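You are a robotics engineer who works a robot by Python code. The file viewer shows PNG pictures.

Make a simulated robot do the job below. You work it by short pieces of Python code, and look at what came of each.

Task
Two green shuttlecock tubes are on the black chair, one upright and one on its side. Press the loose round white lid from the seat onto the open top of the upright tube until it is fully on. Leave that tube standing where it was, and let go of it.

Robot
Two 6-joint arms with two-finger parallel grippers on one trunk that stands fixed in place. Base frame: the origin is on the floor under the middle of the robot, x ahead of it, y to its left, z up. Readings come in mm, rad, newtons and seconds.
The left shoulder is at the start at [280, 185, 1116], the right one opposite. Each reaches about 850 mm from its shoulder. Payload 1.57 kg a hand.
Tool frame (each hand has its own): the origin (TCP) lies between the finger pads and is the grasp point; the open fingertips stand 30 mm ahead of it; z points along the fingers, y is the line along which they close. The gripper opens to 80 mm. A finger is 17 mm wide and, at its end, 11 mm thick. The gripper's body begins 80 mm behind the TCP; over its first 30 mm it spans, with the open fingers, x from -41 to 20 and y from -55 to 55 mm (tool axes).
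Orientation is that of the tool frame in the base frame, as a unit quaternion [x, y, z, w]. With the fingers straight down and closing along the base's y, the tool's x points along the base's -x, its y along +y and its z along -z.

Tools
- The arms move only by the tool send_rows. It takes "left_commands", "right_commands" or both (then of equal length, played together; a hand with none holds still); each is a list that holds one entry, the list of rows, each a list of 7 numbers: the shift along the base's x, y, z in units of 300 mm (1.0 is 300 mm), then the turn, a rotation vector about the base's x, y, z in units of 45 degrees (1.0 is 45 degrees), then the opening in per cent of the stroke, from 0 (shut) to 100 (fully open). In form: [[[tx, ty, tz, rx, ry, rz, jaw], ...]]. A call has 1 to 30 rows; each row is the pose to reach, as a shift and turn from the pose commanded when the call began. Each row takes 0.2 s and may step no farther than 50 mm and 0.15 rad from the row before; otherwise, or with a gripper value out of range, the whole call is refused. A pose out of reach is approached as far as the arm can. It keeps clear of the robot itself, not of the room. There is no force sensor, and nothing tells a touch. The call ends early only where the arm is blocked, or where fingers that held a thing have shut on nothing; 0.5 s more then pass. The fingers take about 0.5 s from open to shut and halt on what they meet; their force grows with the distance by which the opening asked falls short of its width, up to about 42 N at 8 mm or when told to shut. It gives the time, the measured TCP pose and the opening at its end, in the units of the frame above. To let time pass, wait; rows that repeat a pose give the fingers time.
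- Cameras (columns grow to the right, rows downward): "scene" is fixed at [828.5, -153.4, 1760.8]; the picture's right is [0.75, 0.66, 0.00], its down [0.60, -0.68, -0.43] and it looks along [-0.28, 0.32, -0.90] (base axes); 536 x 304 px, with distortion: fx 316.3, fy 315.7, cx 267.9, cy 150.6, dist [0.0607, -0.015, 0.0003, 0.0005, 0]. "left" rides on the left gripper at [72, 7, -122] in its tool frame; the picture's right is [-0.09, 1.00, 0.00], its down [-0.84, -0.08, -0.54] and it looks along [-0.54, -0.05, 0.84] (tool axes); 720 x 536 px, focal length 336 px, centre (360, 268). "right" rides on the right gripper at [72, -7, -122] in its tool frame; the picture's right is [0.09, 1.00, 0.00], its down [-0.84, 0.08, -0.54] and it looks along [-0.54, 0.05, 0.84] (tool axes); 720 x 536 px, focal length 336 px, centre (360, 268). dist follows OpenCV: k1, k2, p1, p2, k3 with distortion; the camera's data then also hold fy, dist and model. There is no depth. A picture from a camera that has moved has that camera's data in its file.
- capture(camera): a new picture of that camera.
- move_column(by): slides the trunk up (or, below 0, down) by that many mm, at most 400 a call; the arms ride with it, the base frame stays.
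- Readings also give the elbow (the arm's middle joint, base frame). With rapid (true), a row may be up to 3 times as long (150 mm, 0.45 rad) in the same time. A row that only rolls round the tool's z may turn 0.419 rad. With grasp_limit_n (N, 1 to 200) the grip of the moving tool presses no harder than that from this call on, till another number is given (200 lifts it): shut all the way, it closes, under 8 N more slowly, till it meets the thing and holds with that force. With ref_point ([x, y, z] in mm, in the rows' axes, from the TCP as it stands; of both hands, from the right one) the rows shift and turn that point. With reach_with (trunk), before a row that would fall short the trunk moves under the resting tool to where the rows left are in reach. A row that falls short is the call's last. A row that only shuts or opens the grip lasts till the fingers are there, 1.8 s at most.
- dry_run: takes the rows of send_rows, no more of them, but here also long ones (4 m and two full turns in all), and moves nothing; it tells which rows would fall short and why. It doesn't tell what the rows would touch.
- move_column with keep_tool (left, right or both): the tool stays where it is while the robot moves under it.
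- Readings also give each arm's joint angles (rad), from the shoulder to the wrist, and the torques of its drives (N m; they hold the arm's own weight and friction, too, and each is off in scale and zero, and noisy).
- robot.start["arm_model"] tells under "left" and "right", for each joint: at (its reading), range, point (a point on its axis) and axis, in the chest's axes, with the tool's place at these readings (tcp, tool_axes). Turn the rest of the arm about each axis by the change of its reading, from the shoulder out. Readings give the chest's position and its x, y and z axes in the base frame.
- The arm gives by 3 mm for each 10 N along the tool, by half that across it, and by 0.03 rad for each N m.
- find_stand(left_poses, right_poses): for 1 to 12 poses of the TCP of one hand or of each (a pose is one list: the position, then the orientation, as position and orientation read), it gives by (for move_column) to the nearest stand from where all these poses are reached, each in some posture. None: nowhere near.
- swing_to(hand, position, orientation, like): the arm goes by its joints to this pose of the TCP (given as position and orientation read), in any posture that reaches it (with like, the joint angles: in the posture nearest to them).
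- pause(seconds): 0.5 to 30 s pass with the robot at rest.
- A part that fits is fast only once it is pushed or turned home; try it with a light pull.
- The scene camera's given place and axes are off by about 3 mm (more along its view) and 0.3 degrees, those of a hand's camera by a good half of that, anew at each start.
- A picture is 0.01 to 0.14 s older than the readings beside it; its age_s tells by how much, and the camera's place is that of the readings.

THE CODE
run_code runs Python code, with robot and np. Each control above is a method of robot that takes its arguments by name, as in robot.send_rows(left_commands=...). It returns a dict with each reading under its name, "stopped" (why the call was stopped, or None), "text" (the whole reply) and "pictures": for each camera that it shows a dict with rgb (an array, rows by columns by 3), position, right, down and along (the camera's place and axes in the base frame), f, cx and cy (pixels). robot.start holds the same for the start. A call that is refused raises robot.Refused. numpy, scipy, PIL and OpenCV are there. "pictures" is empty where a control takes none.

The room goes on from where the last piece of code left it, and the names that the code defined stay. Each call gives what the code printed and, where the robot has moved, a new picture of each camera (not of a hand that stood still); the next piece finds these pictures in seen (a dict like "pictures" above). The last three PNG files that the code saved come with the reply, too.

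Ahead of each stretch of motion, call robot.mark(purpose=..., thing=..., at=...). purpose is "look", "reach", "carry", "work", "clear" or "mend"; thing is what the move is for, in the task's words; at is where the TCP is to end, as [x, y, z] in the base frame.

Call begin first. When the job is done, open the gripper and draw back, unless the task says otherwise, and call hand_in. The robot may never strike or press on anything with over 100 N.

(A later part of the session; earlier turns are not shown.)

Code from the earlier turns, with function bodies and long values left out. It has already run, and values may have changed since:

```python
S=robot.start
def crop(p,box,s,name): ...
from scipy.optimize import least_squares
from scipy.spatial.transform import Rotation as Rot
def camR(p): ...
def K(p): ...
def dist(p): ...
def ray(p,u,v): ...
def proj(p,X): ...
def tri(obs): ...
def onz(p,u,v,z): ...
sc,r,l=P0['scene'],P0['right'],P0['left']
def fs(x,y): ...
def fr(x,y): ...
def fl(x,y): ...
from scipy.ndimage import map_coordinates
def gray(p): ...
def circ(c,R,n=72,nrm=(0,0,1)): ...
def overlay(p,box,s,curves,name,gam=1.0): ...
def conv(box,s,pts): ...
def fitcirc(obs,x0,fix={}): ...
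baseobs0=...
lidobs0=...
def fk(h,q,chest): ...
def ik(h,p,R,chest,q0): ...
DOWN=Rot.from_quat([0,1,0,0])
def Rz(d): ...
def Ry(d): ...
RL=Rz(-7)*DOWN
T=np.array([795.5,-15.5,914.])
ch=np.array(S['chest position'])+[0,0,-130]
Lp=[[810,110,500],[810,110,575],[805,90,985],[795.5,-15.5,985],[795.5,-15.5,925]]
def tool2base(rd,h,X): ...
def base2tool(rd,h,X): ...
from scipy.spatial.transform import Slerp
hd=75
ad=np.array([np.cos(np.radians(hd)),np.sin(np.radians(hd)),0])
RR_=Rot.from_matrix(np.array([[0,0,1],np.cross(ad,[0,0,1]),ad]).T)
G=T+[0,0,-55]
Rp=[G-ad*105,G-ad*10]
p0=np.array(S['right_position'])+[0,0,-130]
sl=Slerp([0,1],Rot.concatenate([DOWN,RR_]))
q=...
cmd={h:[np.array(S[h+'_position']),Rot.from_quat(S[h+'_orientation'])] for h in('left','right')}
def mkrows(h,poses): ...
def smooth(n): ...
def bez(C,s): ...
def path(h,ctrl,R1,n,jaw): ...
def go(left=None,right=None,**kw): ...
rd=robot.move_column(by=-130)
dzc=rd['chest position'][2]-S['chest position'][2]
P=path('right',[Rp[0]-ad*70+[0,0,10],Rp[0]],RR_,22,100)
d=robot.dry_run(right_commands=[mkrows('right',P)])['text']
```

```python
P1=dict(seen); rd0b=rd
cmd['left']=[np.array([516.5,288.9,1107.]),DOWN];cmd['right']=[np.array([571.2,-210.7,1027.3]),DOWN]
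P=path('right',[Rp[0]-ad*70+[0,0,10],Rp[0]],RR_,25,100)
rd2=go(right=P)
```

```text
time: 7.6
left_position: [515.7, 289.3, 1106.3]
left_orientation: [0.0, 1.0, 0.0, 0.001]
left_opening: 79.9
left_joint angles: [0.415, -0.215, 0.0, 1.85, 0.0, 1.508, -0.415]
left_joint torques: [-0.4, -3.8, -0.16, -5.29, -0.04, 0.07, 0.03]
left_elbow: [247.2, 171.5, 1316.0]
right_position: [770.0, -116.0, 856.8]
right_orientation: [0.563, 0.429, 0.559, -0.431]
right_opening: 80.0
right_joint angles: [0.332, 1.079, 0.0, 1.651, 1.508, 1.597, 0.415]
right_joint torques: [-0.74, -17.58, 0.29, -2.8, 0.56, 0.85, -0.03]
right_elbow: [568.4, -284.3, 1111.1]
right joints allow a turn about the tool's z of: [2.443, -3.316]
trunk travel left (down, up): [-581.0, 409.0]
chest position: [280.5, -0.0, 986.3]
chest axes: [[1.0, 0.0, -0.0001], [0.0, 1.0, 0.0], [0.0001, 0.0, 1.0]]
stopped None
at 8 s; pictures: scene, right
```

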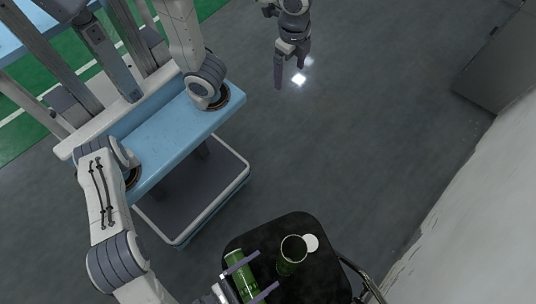

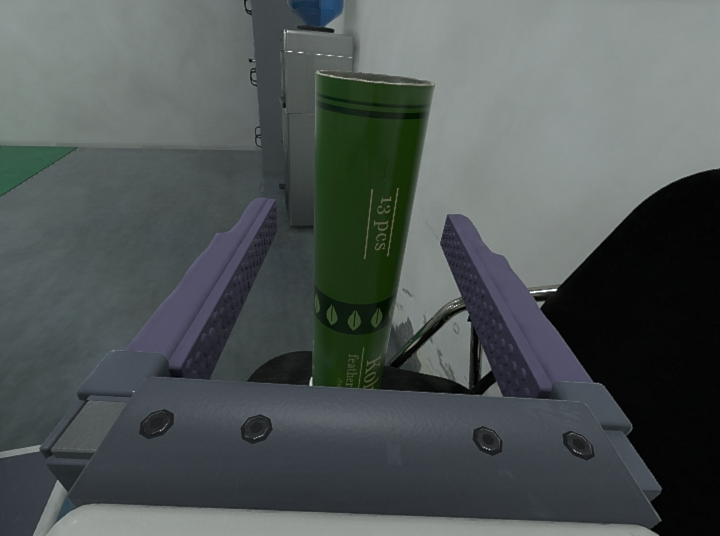

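```python
P2=dict(seen); r2=P2['right']
print({a:b for a,b in r2.items() if a!='rgb'})
print(base2tool(rd2,'right',r2['position']), base2tool(rd0b,'right',P1['right']['position']), base2tool(S,'right',r['position']))
print(base2tool(rd0b,'left',P1['left']['position']), base2tool(S,'left',l['position']))
print(cmd['right'][0],cmd['right'][1].as_quat(), fk('right',rd2['right_joint angles'],np.array([280,0,986.]))[0])
overlay(r2,(300,55,450,135),8,[circ([795.5,-15.5,914],34.5)],'a.png',.8)
overlay(r2,(300,55,450,135),8,[],'b.png',.8)
overlay(r2,(240,55,480,400),3,[],'c.png',.8)
```

```text
{'position': array([ 731.8, -232.1,  929.2]), 'right': array([ 0.9621, -0.2588,  0.0867]), 'down': array([-0.0707, -0.5431, -0.8366]), 'along': array([ 0.2637,  0.7988, -0.5408]), 'f': 336.2, 'cx': 360.0, 'cy': 268.0, 'age_s': 0.032}
[  72.02226826   -7.13136146 -122.23807328] [  73.4   -7.  -121.7] [  71.2   -6.4 -120.7]
[  72.05505564    6.4        -122.54435506] [  72.95785384    5.5        -121.14615785]
[ 768.32400026 -116.92221176  859.        ] [ 0.56098553  0.43045933  0.56098553 -0.43045933] [ 769.23971331 -116.26410087  856.86425104]
at 8 s; pictures: a.png, b.png, c.png
```

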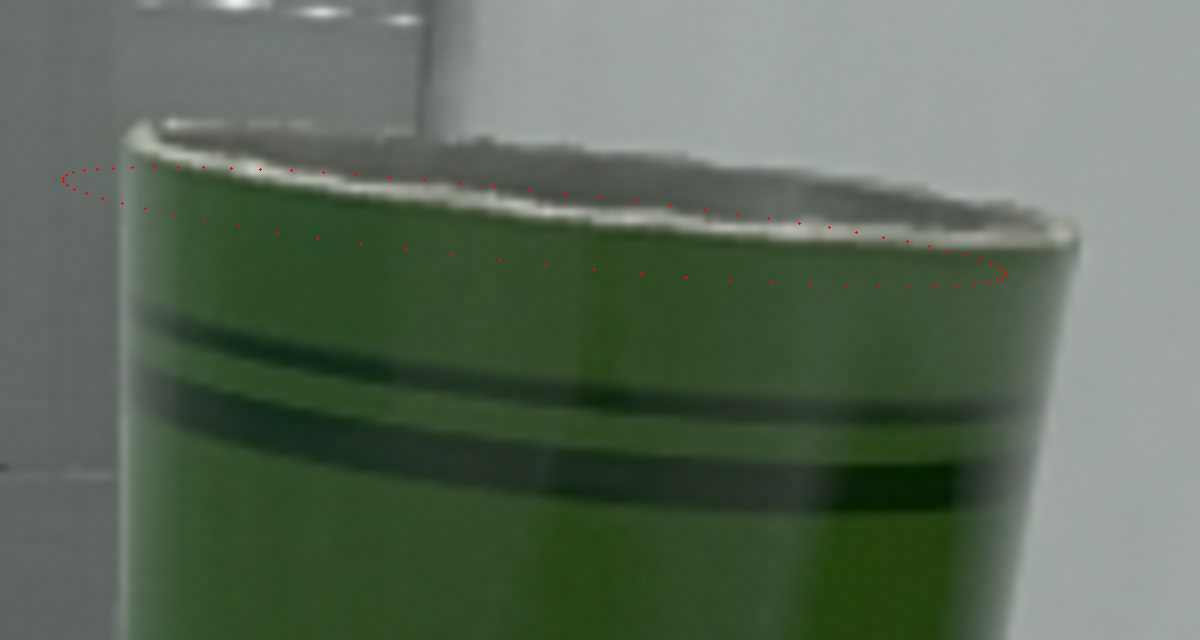

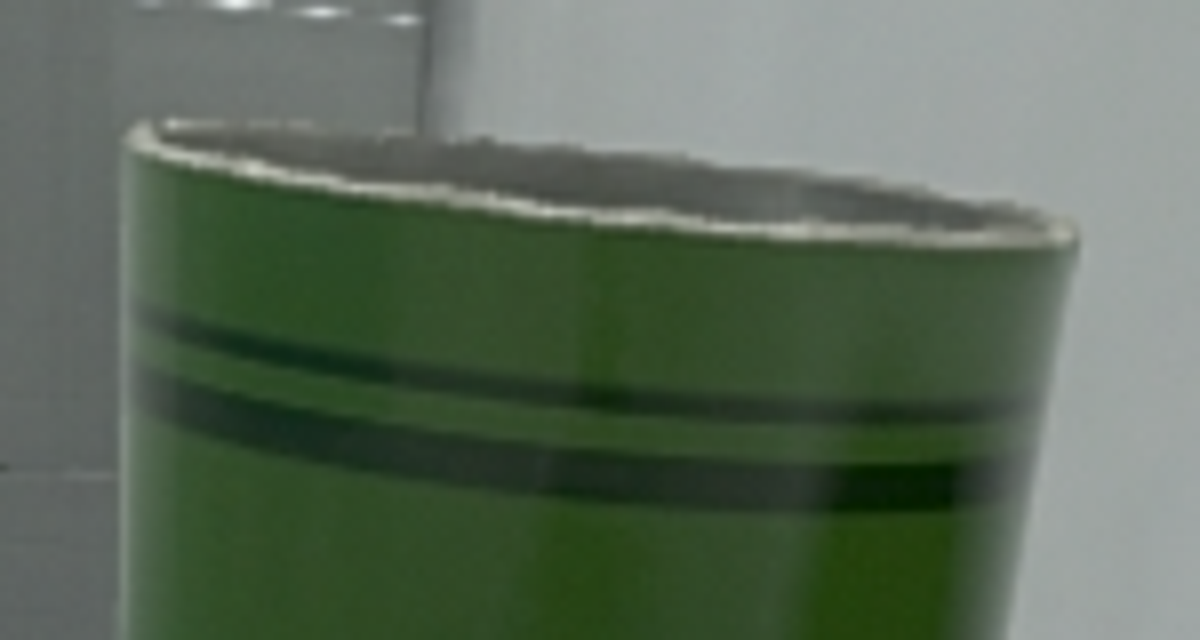

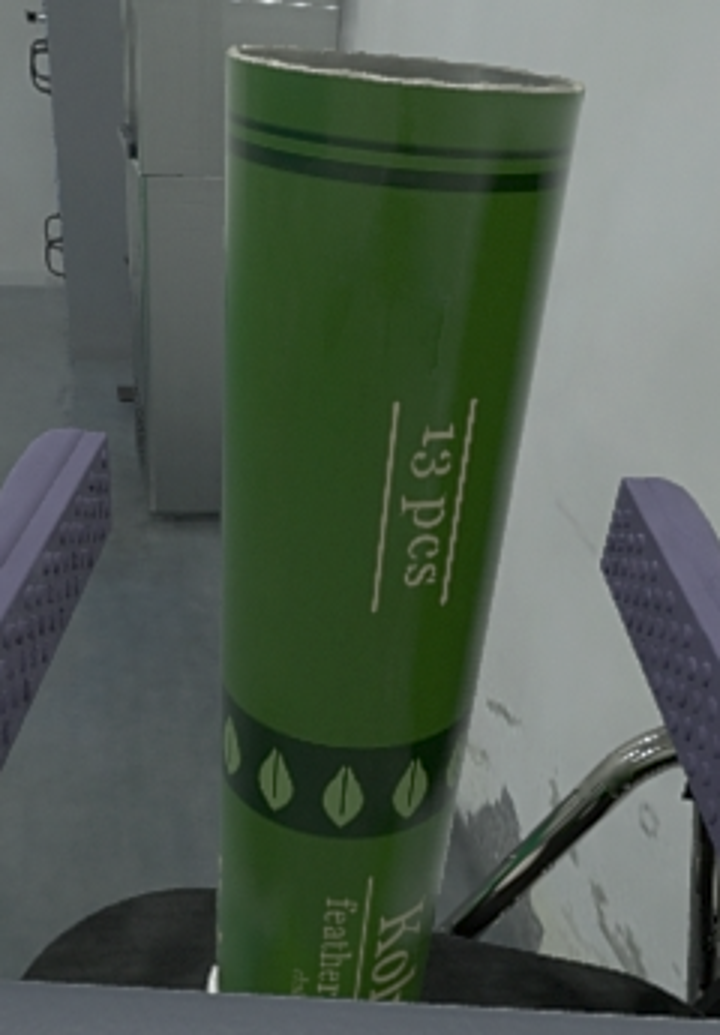

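```python
def bearing(p,u,v):
    d=ray(p,u,v);return np.degrees(np.arctan2(d[1],d[0]))
Ls=list(conv((300,55),8,[(121,160),(121,400),(120,620)]))+list(conv((240,55),3,[(221,500),(219,750),(217,930)]))
Rs=list(conv((300,55),8,[(1078,260),(1051,420),(1016,630)]))+list(conv((240,55),3,[(514,500),(472,750),(442,920)]))
bl=np.array([bearing(r2,*x) for x in Ls]);br=np.array([bearing(r2,*x) for x in Rs]);print(bl.round(2),br.round(2))
mid=(bl[:4].mean()+br[:4].mean())/2;half=(bl[:4].mean()-br[:4].mean())/2
for Rt in (34,34.5,35):
    D=Rt/np.sin(np.radians(half));c=r2['position'][:2]+D*np.array([np.cos(np.radians(mid)),np.sin(np.radians(mid))])
    print(Rt,D,c,base2tool(rd2,'right',[*c,857]))
def oncyl(p,u,v,c,R):
    d=ray(p,u,v);o=p['position'][:2]-np.array(c[:2]);a=d[:2]@d[:2];b=o@d[:2];cc=o@o-R*R
    t=(-b-np.sqrt(max(b*b-a*cc,0)))/a;return p['position']+t*d
c=[799.5,-17.8]
for nm,pt in (('rim top',(600,210)),('rim low',(600,224)),('ring1',(600,396)),('ring2 top',(600,445)),('ring2 bot',(600,497))):
    print(nm,oncyl(r2,*conv((300,55),8,[pt])[0],c,34.7).round(1))
```

```text
[81.34 81.29 81.25 81.29 81.21 81.18] [63.56 63.52 63.45 63.36 63.07 62.92]
34 219.50008608524203 [798.23619925 -22.8955086 ] [ 0.48685386  3.07221372 97.24244825]
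34.5 222.72802852767208 [799.21320218 -19.81897196] [  0.49660593   3.21622671 100.46716182]
35 225.9559709701021 [800.19020511 -16.74243533] [  0.506358     3.3602397  103.69187538]
rim top [789.1 -50.9 917.4]
rim low [789.2 -50.9 916.6]
ring1 [790.2 -51.2 907. ]
ring2 top [790.5 -51.3 904.2]
ring2 bot [790.8 -51.4 901.1]
at 8 s; pictures: none, as the robot has not moved
```

```python
dv=Rot.from_quat(rd2['right_orientation']).apply([0,2.8,96.]);dv[2]=0
tg=cmd['right'][0]+dv
robot.mark(purpose='reach',thing='upright tube',at=[float(x) for x in tg])
rd3=go(right=path('right',[tg],RR_,8,100))
```

```text
time: 9.7
left_position: [515.7, 289.3, 1106.3]
left_orientation: [0.0, 1.0, 0.0, 0.001]
left_opening: 79.9
left_joint angles: [0.415, -0.215, 0.0, 1.85, 0.0, 1.508, -0.415]
left_joint torques: [-0.41, -3.66, -0.13, -5.47, -0.05, 0.02, 0.01]
left_elbow: [247.2, 171.5, 1316.0]
right_position: [796.9, -25.0, 857.7]
right_orientation: [0.563, 0.429, 0.56, -0.43]
right_opening: 80.0
right_joint angles: [0.124, 1.086, 0.0, 1.625, 1.696, 1.511, 0.431]
right_joint torques: [-1.01, -17.01, 0.21, -3.64, 0.6, 0.84, 0.06]
right_elbow: [584.1, -222.0, 1106.3]
right joints allow a turn about the tool's z of: [2.443, -3.316]
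trunk travel left (down, up): [-581.0, 409.0]
chest position: [280.5, -0.0, 986.3]
chest axes: [[1.0, 0.0, -0.0001], [0.0, 1.0, 0.0], [0.0001, 0.0, 1.0]]
stopped None
at 10 s; pictures: scene, right
```

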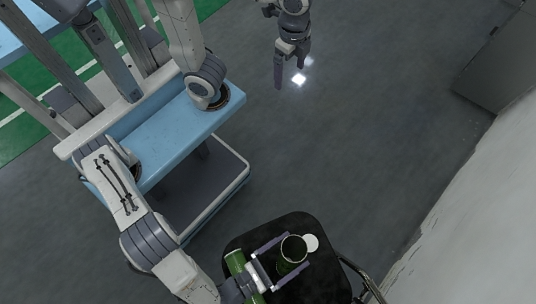

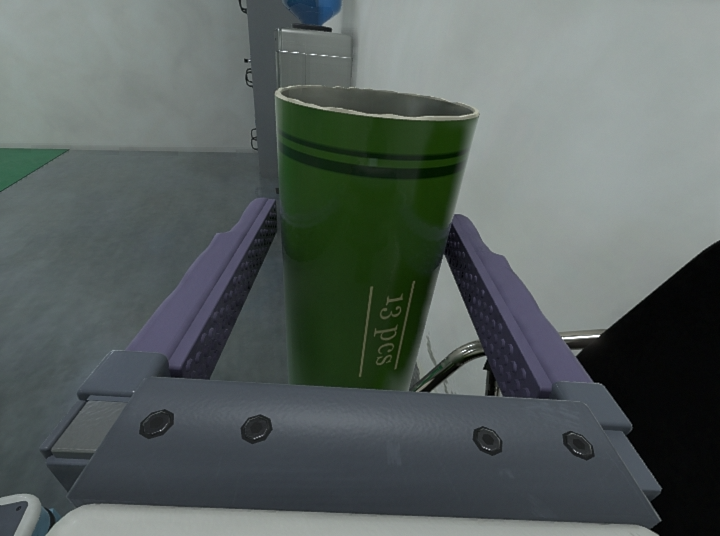

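```python
P3=dict(seen); r3=P3['right']
def green_edges(p,rows,lo=230,hi=520):
    a=np.asarray(p['rgb']).astype(float);out=[]
    for v in rows:
        g=(a[v,:,1]-a[v,:,2]); idx=np.where(g[lo:hi]>12)[0]+lo
        e=[]
        lum=a[v].mean(1)
        for i in (idx[0],idx[-1]):
            d=np.abs(np.diff(lum[i-4:i+5]));k=d.argmax();ks=np.arange(max(k-1,0),min(k+2,len(d)));e.append(i-4+.5+(ks*d[ks]).sum()/d[ks].sum())
        out.append((v,*e))
    return out
def tubefit(p,rd,rows,Rt=35):
    for v,a,b in green_edges(p,rows):
        bl,br=bearing(p,a,v),bearing(p,b,v);mid=(bl+br)/2;half=(bl-br)/2
        D=Rt/np.sin(np.radians(half));c=p['position'][:2]+D*np.array([np.cos(np.radians(mid)),np.sin(np.radians(mid))])
        rel=Rot.from_quat(rd['right_orientation']).inv().apply(np.r_[c,858]-p['position'])+[72,-7,-122]
        print(v,round(a,1),round(b,1),round(D,1),c.round(1),rel.round(1))
tubefit(r2,rd2,[95,125,150,180]);tubefit(r3,rd3,[125,135,180,190,320,350])
print(base2tool(rd3,'right',r3['position']))
overlay(r3,(240,70,500,290),4,[],'a.png',.8)
```

```text
95 321.5 432.1 242.2 [806.8  -1.8] [  1.5   6.  120.1]
125 314.9 426.6 229.7 [801.1 -13.1] [  1.5   3.4 107.7]
150 314.5 422.2 229.3 [801.  -13.5] [  1.5   3.4 107.3]
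180 314.8 416.7 230.7 [801.7 -12.2] [  1.5   3.7 108.7]
125 275.6 475.1 131.9 [800.1 -15.6] [-0.3  0.2  9.9]
135 275.9 472.1 132.1 [800.1 -15.5] [-0.3  0.  10.1]
180 279.7 461.1 132.9 [800.8 -14.8] [-0.3  0.6 10.9]
190 278.4 459.1 131.4 [800.1 -16.2] [-0.3  0.2  9.4]
320 287.0 419.6 139.4 [801.9  -8.4] [-0.3 -0.  17.4]
350 291.5 415.6 139.5 [803.7  -8.8] [-0.3  1.9 17.5]
[  72.6702032    -6.48481616 -122.05899691]
at 10 s; pictures: a.png
```

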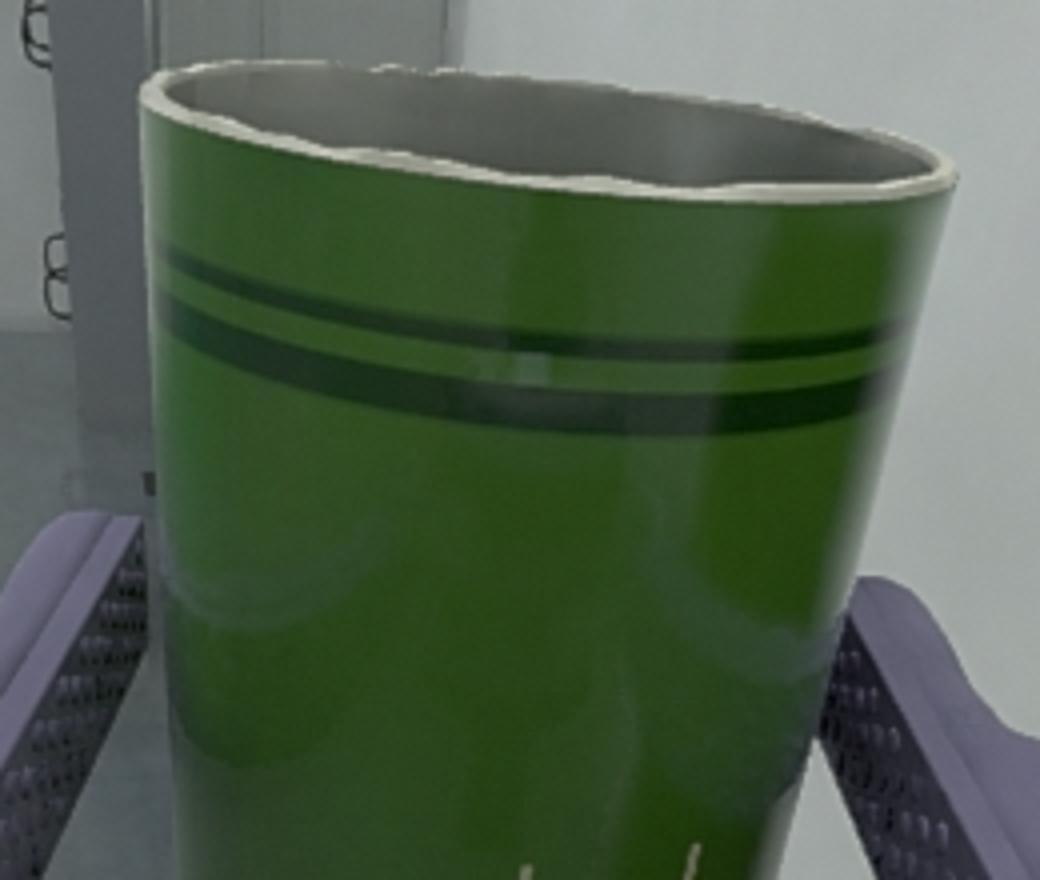

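```python
rd4=go(right=[(cmd['right'][0],RR_,0)],grasp_limit_n=15)
tg=np.array([811,110.5,570.])
P=path('left',[[760,200,1000],[811,118,800],tg],RL,24,100)
print(np.linalg.norm(np.diff([p for p,_,_ in P],axis=0),axis=1).max())
d=robot.dry_run(left_commands=[mkrows('left',P)])['text'];print(d)
if 'every row' in d and 64<rd4['right_opening']<73:
    robot.mark(purpose='reach',thing='white lid',at=[float(x) for x in tg])
    rd5=go(left=P)
```

```text
time: 11.0
left_position: [515.7, 289.3, 1106.3]
left_orientation: [0.0, 1.0, 0.0, 0.001]
left_opening: 79.9
left_joint angles: [0.415, -0.215, 0.0, 1.85, 0.0, 1.508, -0.415]
left_joint torques: [-0.18, -3.77, -0.11, -5.46, -0.06, 0.05, 0.04]
left_elbow: [247.2, 171.5, 1316.0]
right_position: [797.4, -24.8, 857.4]
right_orientation: [0.562, 0.43, 0.56, -0.43]
right_opening: 70.2
right_joint angles: [0.124, 1.086, 0.0, 1.621, 1.696, 1.51, 0.433]
right_joint torques: [-0.5, -17.37, 0.26, -3.49, 0.51, 0.96, 0.02]
right_elbow: [584.1, -222.0, 1106.3]
right joints allow a turn about the tool's z of: [2.443, -3.316]
trunk travel left (down, up): [-581.0, 409.0]
chest position: [280.5, -0.0, 986.3]
chest axes: [[1.0, 0.0, -0.0001], [0.0, 1.0, 0.0], [0.0001, 0.0, 1.0]]
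stopped None
42.58019311499111
every row is in reach
time: 16.2
left_position: [810.8, 109.3, 569.3]
left_orientation: [0.061, 0.998, 0.001, -0.002]
left_opening: 79.9
left_joint angles: [-0.141, 1.414, 0.0, 1.066, -0.002, 0.665, 0.019]
left_joint torques: [-0.69, -18.44, -0.13, -4.06, -0.02, -0.05, 0.06]
left_elbow: [607.4, 137.2, 1001.7]
right_position: [797.3, -24.9, 857.4]
right_orientation: [0.563, 0.43, 0.559, -0.431]
right_opening: 70.0
right_joint angles: [0.124, 1.086, 0.0, 1.621, 1.696, 1.51, 0.435]
right_joint torques: [-0.55, -16.87, 0.28, -3.22, 0.45, 0.81, 0.0]
right_elbow: [584.1, -222.0, 1106.3]
left joints allow a turn about the tool's z of: [2.967, -2.967]
trunk travel left (down, up): [-581.0, 409.0]
chest position: [280.5, -0.0, 986.3]
chest axes: [[1.0, 0.0, -0.0001], [0.0, 1.0, 0.0], [0.0001, 0.0, 1.0]]
stopped None
at 16 s; pictures: scene, right, left
```

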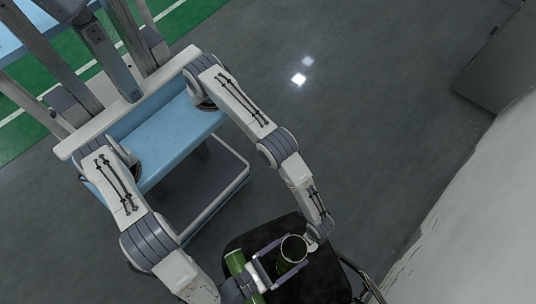

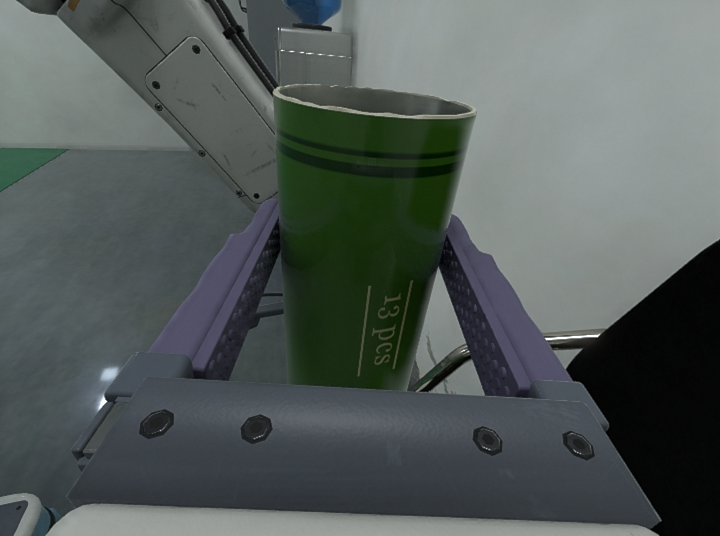

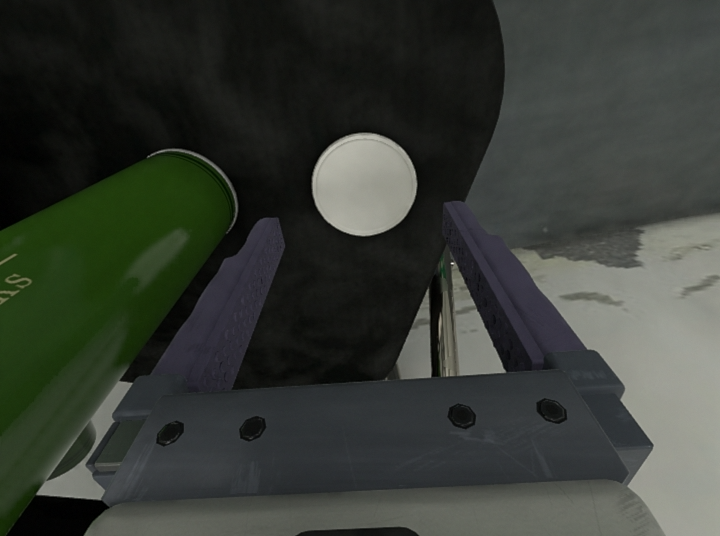

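```python
P5=dict(seen); l5=P5['left']; r5=P5['right']
print(l5['position'],base2tool(rd5,'left',l5['position']))
def radial_edge(p,c,r0,r1,angs,mode='fall'):
    g=gray(p);out=[]
    for a in np.radians(angs):
        rs=np.arange(r0,r1,.25);x=c[0]+rs*np.cos(a);y=c[1]+rs*np.sin(a)
        v=map_coordinates(g,[y,x],order=3);d=np.gradient(v)
        k=d.argmin() if mode=='fall' else d.argmax() if mode=='rise' else v.argmax()
        out.append((x[k],y[k]))
    return np.array(out)
e5=radial_edge(l5,(364.5,184),44,60,np.arange(0,360,10))
e0=radial_edge(l,(307,213),8,17,np.arange(0,360,20))
e1=radial_edge(P1['left'],(300,234),9,18,np.arange(0,360,20))
er1=radial_edge(P1['right'],(494,232),9,20,np.r_[-170:90:20])
print(fitcirc([(l5,e5),(l,e0),(P1['left'],e1)],[810,110,477,37]))
print(fitcirc([(l5,e5),(l,e0),(P1['left'],e1),(P1['right'],er1)]+lidobs0[:2],[810,110,477,37]))
for z in (468,472,476,480): print(fitcirc([(l5,e5)],[810,110,z,37],{2:z}))
overlay(l5,(300,120,430,250),8,[],'a.png',2.2)
overlay(l5,(130,130,260,260),8,[],'b.png',.6)
overlay(l5,(0,0,720,400),2,[],'c.png',.45)
```

```text
[740.5 126.2 692.2] [  72.34003521    8.42750163 -122.58876997]
(array([816.3 , 112.26, 472.34,  35.5 ]), np.float64(0.54))
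(array([816.92, 112.12, 470.36,  35.84]), np.float64(0.84))
(array([817.84, 112.07, 468.  ,  36.17]), np.float64(0.19))
(array([816.46, 112.32, 472.  ,  35.53]), np.float64(0.19))
(array([815.08, 112.58, 476.  ,  34.88]), np.float64(0.19))
(array([813.7 , 112.83, 480.  ,  34.24]), np.float64(0.19))
at 16 s; pictures: a.png, b.png, c.png
```

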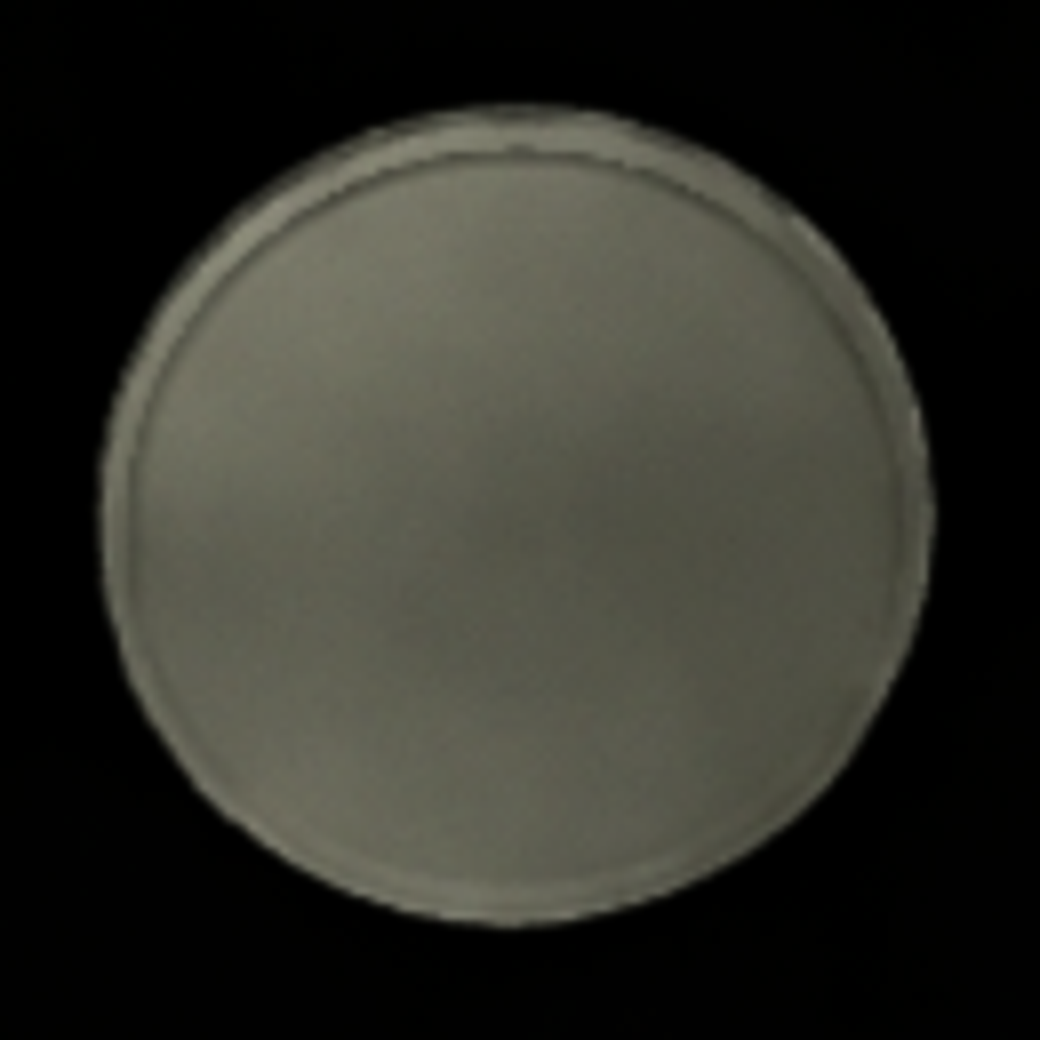

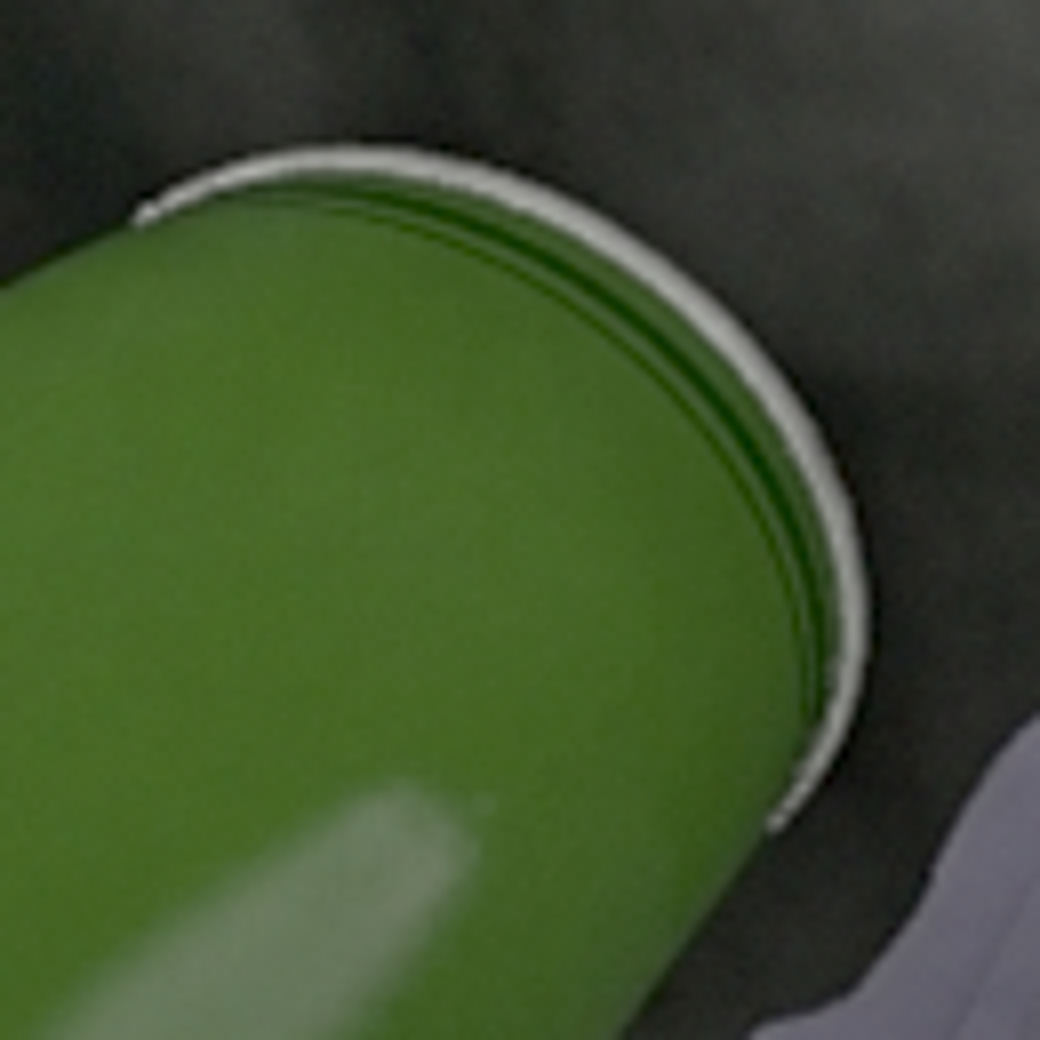

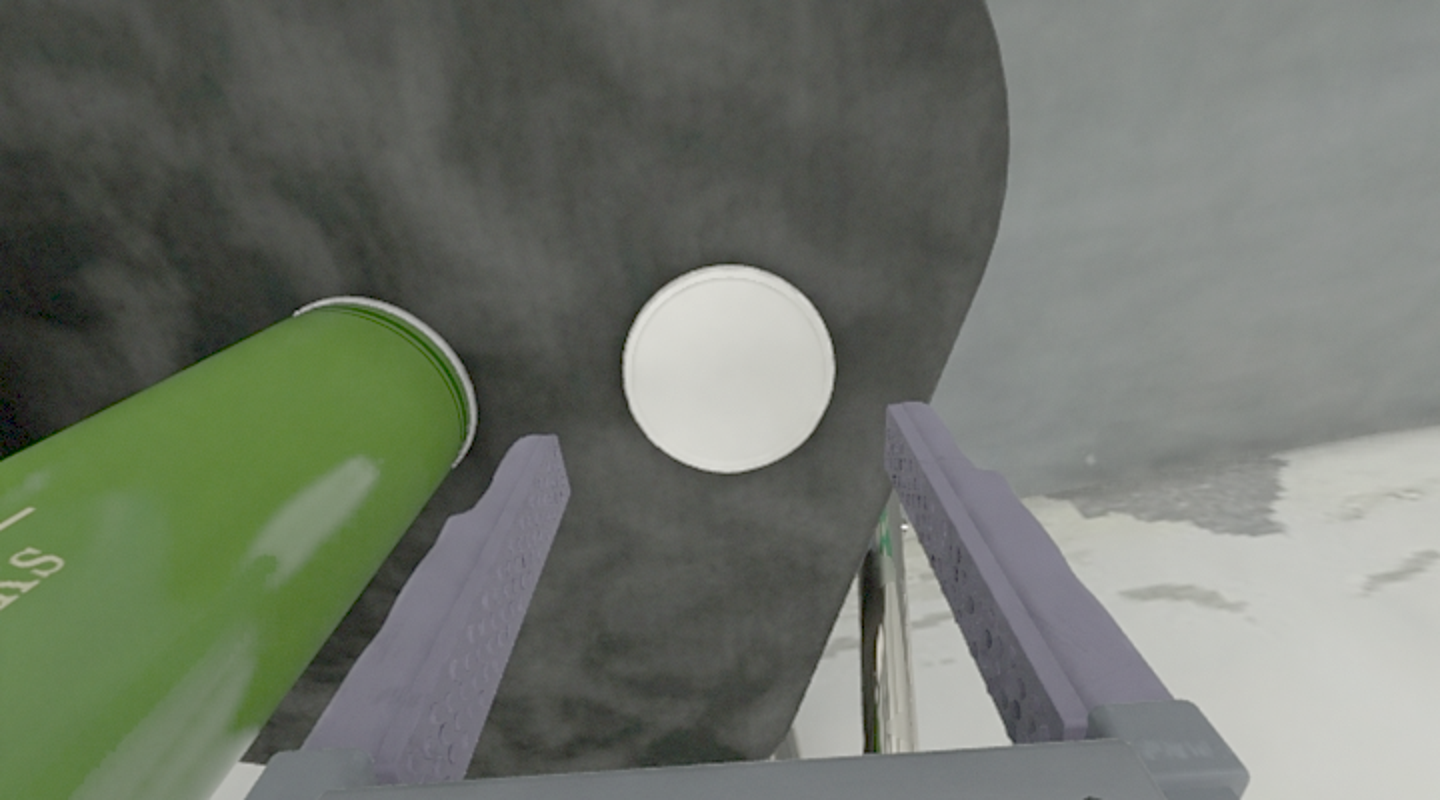

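```python
def line_edge(p,a,b,ch='g'):
    im=np.asarray(p['rgb']).astype(float);g=im[...,1] if ch=='g' else im.mean(2)
    t=np.linspace(0,1,80);x=a[0]+(b[0]-a[0])*t;y=a[1]+(b[1]-a[1])*t
    v=map_coordinates(g,[y,x],order=3);k=np.abs(np.gradient(v)).argmax();return x[k],y[k]
A=[line_edge(l5,(u,v-8),(u,v+8)) for u,v in[(10,225),(50,205),(90,186),(130,166)]]
B=[line_edge(l5,(u-8,v),(u+8,v)) for u,v in[(215,249),(190,283),(160,323),(135,357)]]
ba=np.array([bearing(l5,*x) for x in A]);bb=np.array([bearing(l5,*x) for x in B]);print(ba,bb)
mid=(ba.mean()+bb.mean())/2;half=abs(ba.mean()-bb.mean())/2;D=35/np.sin(np.radians(half))
cT=l5['position'][:2]+D*np.array([np.cos(np.radians(mid)),np.sin(np.radians(mid))]);print(cT,D)
inner=conv((130,130),8,[(240,184),(350,171),(480,195),(600,255),(720,353),(800,470),(838,600),(825,720)])
outer=conv((130,130),8,[(135,211),(230,162),(360,144),(500,167),(620,228),(745,335),(830,455),(870,600),(850,725),(785,825)])
print([oncyl(l5,u,v,cT,35)[2].round(1) for u,v in inner])
for Rr in (35.5,36,36.5):print(Rr,[oncyl(l5,u,v,cT,Rr)[2].round(1) for u,v in outer])
print(fitcirc([(l5,outer)],[*cT,468,36],{0:cT[0],1:cT[1]}))
print(fitcirc([(l5,(outer))]+baseobs0,[*cT,468,36]))
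from scipy.ndimage import gaussian_filter
def ortho(p,z,xs,ys):
    X,Y=np.meshgrid(xs,ys,indexing='ij');uv=proj(p,np.c_[X.ravel(),Y.ravel(),np.full(X.size,z)])
    return map_coordinates(gray(p),[uv[:,1],uv[:,0]],order=1).reshape(X.shape)
xs=np.arange(690,770,1.);ys=np.arange(20,130,1.)
for nm,p in(('l0',l),('l1',P1['left']),('r0',r),('r1',P1['right']),('sc',sc)):
    out=[]
    zs=np.arange(440,490,1.)
    for z in zs:
        a=ortho(l5,z,xs,ys);b=ortho(p,z,xs,ys);a=gaussian_filter(a,2.5)-gaussian_filter(a,12);b=gaussian_filter(b,2)-gaussian_filter(b,12)
        out.append(np.corrcoef(a.ravel(),b.ravel())[0,1])
    print(nm,zs[np.argmax(out)],max(out))
```

```text
[-79.65794562 -79.66381581 -79.7042186  -79.75644469] [-53.64109505 -53.56702841 -53.47712815 -53.46477787]
[801.88396418 -15.76250831] 154.6652670247578
[np.float64(463.4), np.float64(461.9), np.float64(461.8), np.float64(462.3), np.float64(462.0), np.float64(462.3), np.float64(463.1), np.float64(466.1)]
35.5 [np.float64(468.2), np.float64(452.7), np.float64(454.8), np.float64(455.5), np.float64(456.8), np.float64(457.2), np.float64(456.5), np.float64(456.1), np.float64(455.7), np.float64(466.3)]
36 [np.float64(470.8), np.float64(452.7), np.float64(457.0), np.float64(456.8), np.float64(457.8), np.float64(458.2), np.float64(457.6), np.float64(457.6), np.float64(459.5), np.float64(475.3)]
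36.5 [np.float64(477.5), np.float64(460.6), np.float64(459.0), np.float64(458.1), np.float64(458.9), np.float64(459.2), np.float64(458.7), np.float64(459.1), np.float64(462.5), np.float64(479.0)]
(array([801.88, -15.76, 458.23,  36.23]), np.float64(0.29))
(array([800.8 , -14.34, 460.92,  35.83]), np.float64(0.95))
l0 450.0 0.5895556083655986
l1 450.0 0.6147543476136128
r0 454.0 0.3292687635440853
r1 455.0 0.36382042946534016
sc 463.0 0.007431974169617527
at 16 s; pictures: none, as the robot has not moved
```

```python
overlay(l5,(20,400,130,500),9,[],'a.png',.6)
overlay(P1['right'],(470,208,520,258),20,[],'b.png',1.6)
def ell(p,e,z):
    X=np.array([onz(p,u,v,z)[:2] for u,v in e]);c=X.mean(0);d=np.array([816,112])-p['position'][:2];tn=np.linalg.norm(d)/(p['position'][2]-z);d/=np.linalg.norm(d);n=np.array([-d[1],d[0]])
    U=np.c_[X@d,X@n]
    def res(x):
        a=np.clip(U[:,0],x[0]-abs(x[3]),x[0]);return np.hypot(U[:,0]-a,U[:,1]-x[1])-x[2]
    s=least_squares(res,[c@d+1,c@n,36,2]);x=s.x
    print('top centre',(x[0]*d+x[1]*n).round(1),'R',x[2].round(2),'ext',abs(x[3]).round(2),'tan',tn.round(2),'h',(abs(x[3])/tn).round(1),'res',s.fun.std().round(2))
ell(l5,radial_edge(l5,(364.5,184),44,60,np.arange(0,360,4)),468)
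ell(l,radial_edge(l,(307,213),8,17,np.arange(0,360,5)),468)
ell(P1['left'],radial_edge(P1['left'],(300,234),9,18,np.arange(0,360,5)),468)
ell(P1['right'],radial_edge(P1['right'],(494,232),9,20,np.r_[-180:95:5]),468)
ell(r,radial_edge(r,(477,209),9,20,np.r_[-190:95:5]),468)
```

```text
top centre [818.1 112. ] R 35.98 ext 0.56 tan 0.34 h 1.6 res 0.13
top centre [817.2 108. ] R 35.97 ext 1.45 tan 0.47 h 3.1 res 0.31
top centre [817.8 109.5] R 35.99 ext 1.18 tan 0.54 h 2.2 res 0.35
top centre [813.9 115.9] R 34.91 ext 2.81 tan 0.67 h 4.2 res 0.48
top centre [813.  115.1] R 35.29 ext 2.7 tan 0.56 h 4.8 res 0.37
at 16 s; pictures: a.png, b.png
```

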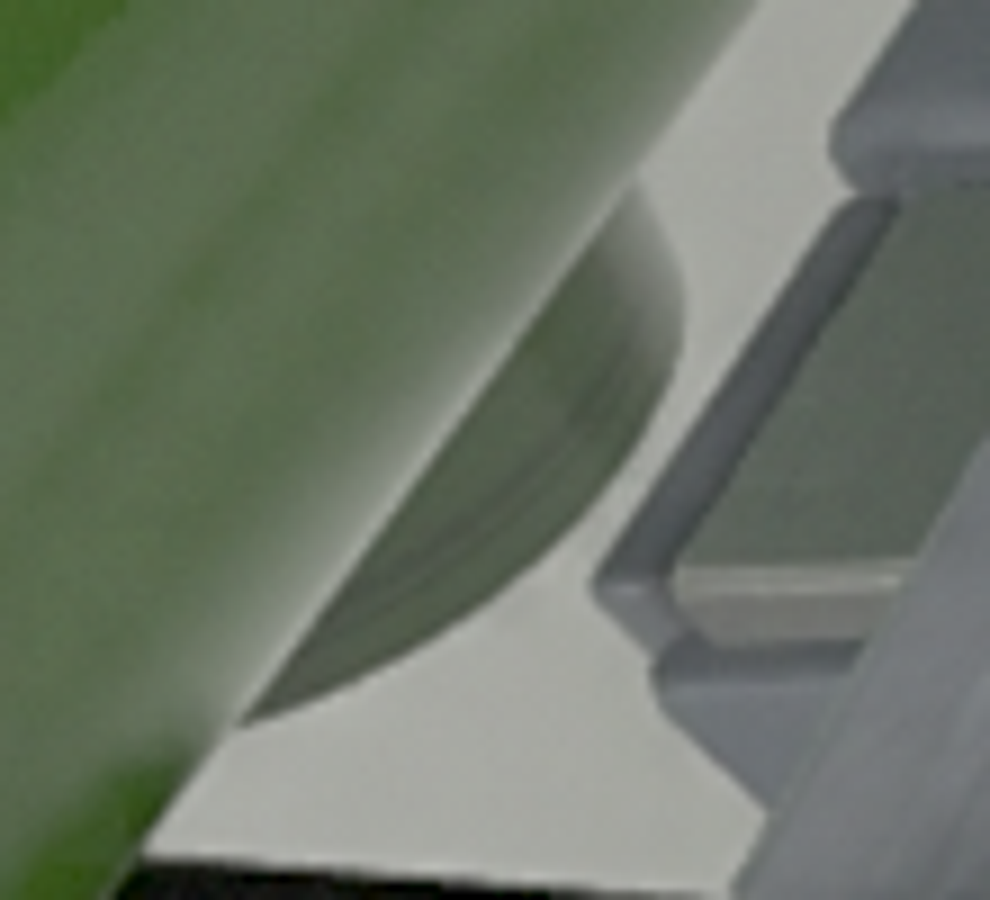

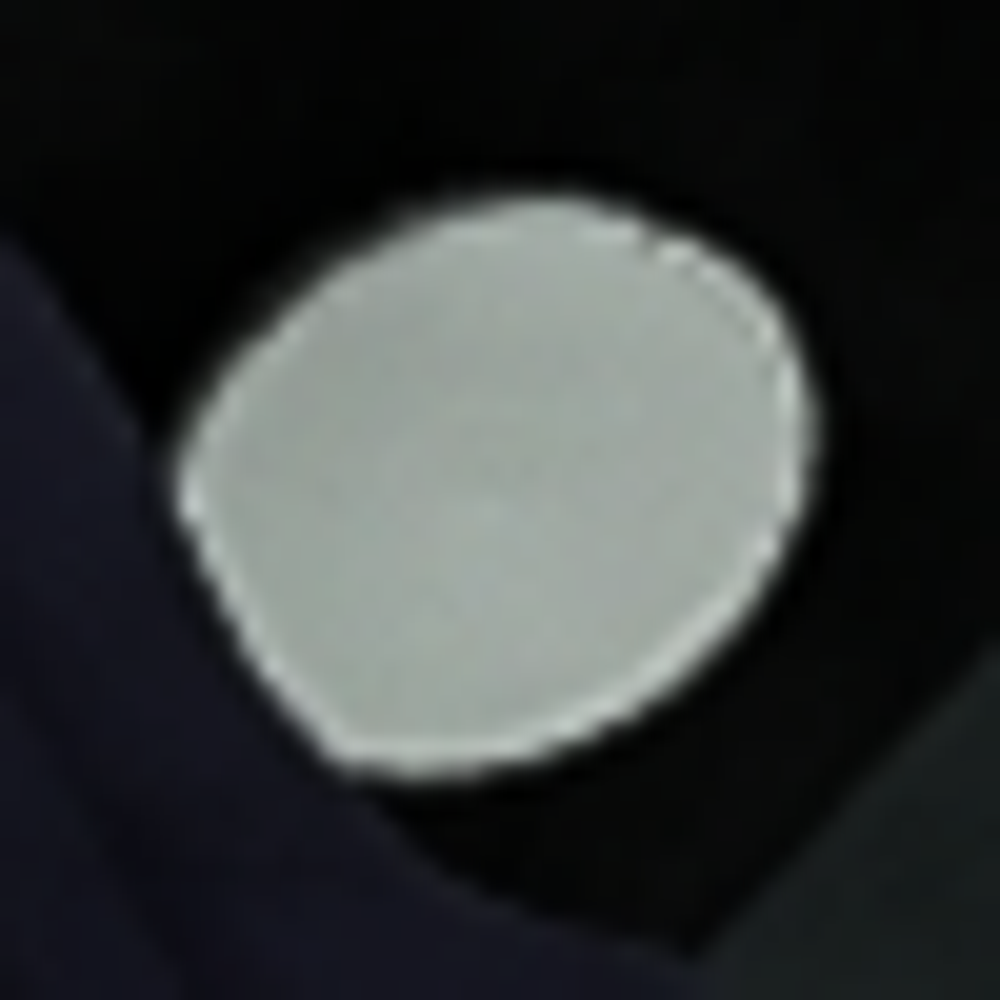

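```python
CL=np.array([72,6.0,-121.3])
def reltool(p,rd,X,h='left',C=None):
    return Rot.from_quat(rd[h+'_orientation']).inv().apply(np.array(X)-p['position'])+(CL if C is None else C)
for p,rd_ in((l,S),(P1['left'],rd0b),(l5,rd5)): print(Rot.from_quat(rd_['left_orientation']).inv().apply(camR(p)).round(4).tolist())
t=reltool(l5,rd5,[817,112.2,471]);print(t)
dv=Rot.from_quat(rd5['left_orientation']).apply(t-[0,0,23.5]);print(dv)
tg=cmd['left'][0]+dv
robot.mark(purpose='reach',thing='white lid',at=[float(x) for x in tg])
rd6=go(left=path('left',[tg+[0,0,45],tg+[0,0,25],tg],RL,8,100))
```

```text
[[-0.0929, 0.9957, -0.0004], [-0.8377, -0.0784, -0.5404], [-0.5382, -0.0498, 0.8414]]
[[-0.0927, 0.9957, -0.0011], [-0.8372, -0.0786, -0.5412], [-0.539, -0.0491, 0.8409]]
[[-0.0913, 0.9958, 0.0014], [-0.8362, -0.0759, -0.5432], [-0.541, -0.0508, 0.8396]]
[-6.545172    1.03375271 99.57028398]
[  6.32782951   0.39939584 -76.09464555]
time: 18.2
left_position: [814.4, 110.5, 493.1]
left_orientation: [0.061, 0.998, 0.001, -0.002]
left_opening: 79.9
left_joint angles: [-0.138, 1.676, 0.0, 0.754, -0.002, 0.717, 0.017]
left_joint torques: [-0.28, -18.24, 0.22, -4.41, -0.02, -0.02, 0.0]
left_elbow: [598.7, 139.3, 916.6]
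right_position: [797.3, -24.9, 857.4]
right_orientation: [0.563, 0.43, 0.559, -0.431]
right_opening: 70.0
right_joint angles: [0.124, 1.086, 0.0, 1.621, 1.696, 1.51, 0.435]
right_joint torques: [-0.6, -16.94, 0.2, -3.25, 0.44, 0.83, -0.01]
right_elbow: [584.1, -222.0, 1106.3]
left joints allow a turn about the tool's z of: [2.967, -2.967]
trunk travel left (down, up): [-581.0, 409.0]
chest position: [280.5, -0.0, 986.3]
chest axes: [[1.0, 0.0, -0.0001], [0.0, 1.0, 0.0], [0.0001, 0.0, 1.0]]
stopped None
at 18 s; pictures: scene, left
```

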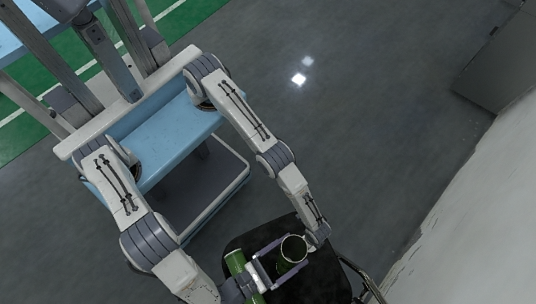

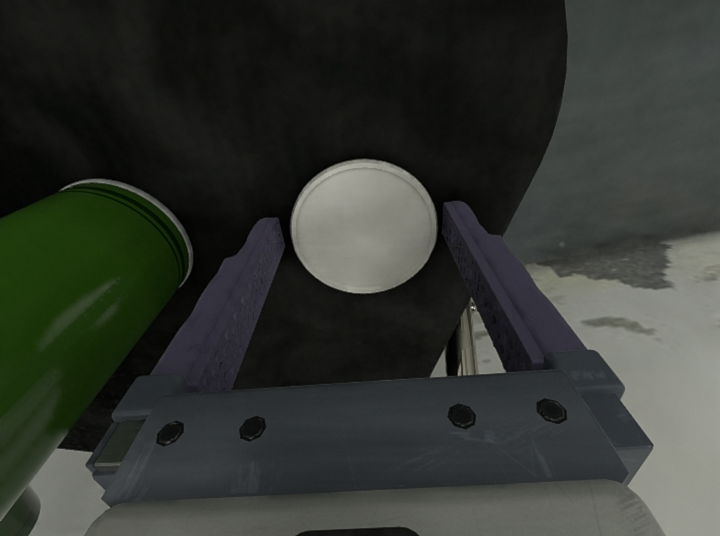

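```python
P6=dict(seen); l6=P6['left']
CH=np.array([280,0,986.])
print(l6['position'],l5['position'],cmd['left'][0],fk('left',rd6['left_joint angles'],CH)[0],fk('left',rd5['left_joint angles'],CH)[0])
e6=radial_edge(l6,(364,226),58,77,np.arange(0,360,6))
e5=radial_edge(l5,(364.5,184),44,60,np.arange(0,360,6))
print(fitcirc([(l5,e5),(l6,e6)],[816,112,470,36]))
for z in (460,463,466,469,472):
    a=fitcirc([(l6,e6)],[810,110,z,37],{2:z})[0];print(fitcirc([(l5,e5)],[810,110,z,37],{2:z})[0],a,reltool(l6,rd6,a[:3]).round(1))
for xs,ys in((np.arange(730,770,.5),np.arange(70,150,.5)),(np.arange(870,900,.5),np.arange(75,125,.5)),(np.arange(740,800,.5),np.arange(20,70,.5))):
    out=[];zs=np.arange(440,475,.5)
    for z in zs:
        a=ortho(l5,z,xs,ys);b=ortho(l6,z,xs,ys);a=gaussian_filter(a,2)-gaussian_filter(a,12);b=gaussian_filter(b,2)-gaussian_filter(b,12)
        out.append(np.corrcoef(a.ravel(),b.ravel())[0,1])
    print(zs[np.argmax(out)],max(out))
overlay(l6,(250,145,480,305),5,[],'a.png',1)
overlay(l6,(0,165,210,345),5,[],'b.png',.6)
```

```text
[744.7 127.8 617.4] [740.5 126.2 692.2] [817.32782951 110.89939584 493.90535445] [813.9005093  111.13765055 493.78525583] [811.0571843  109.88637186 569.24527819]
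(array([816.83, 113.29, 471.79,  35.56]), np.float64(1.0))
[820.59 111.56 460.    37.45] [822.8  112.57 460.    38.36] [-8.   0.1 35.8]
[819.56 111.75 463.    36.96] [821.31 112.86 463.    37.63] [-6.5  0.2 32.8]
[818.52 111.94 466.    36.48] [819.83 113.15 466.    36.89] [-5.   0.3 29.8]
[817.49 112.13 469.    36.  ] [818.34 113.44 469.    36.16] [-3.5  0.5 26.8]
[816.45 112.32 472.    35.51] [816.85 113.73 472.    35.43] [-1.9  0.6 23.8]
440.5 0.8670171721314317
459.0 0.8943830219067423
451.0 0.9450787440485311
at 18 s; pictures: a.png, b.png
```

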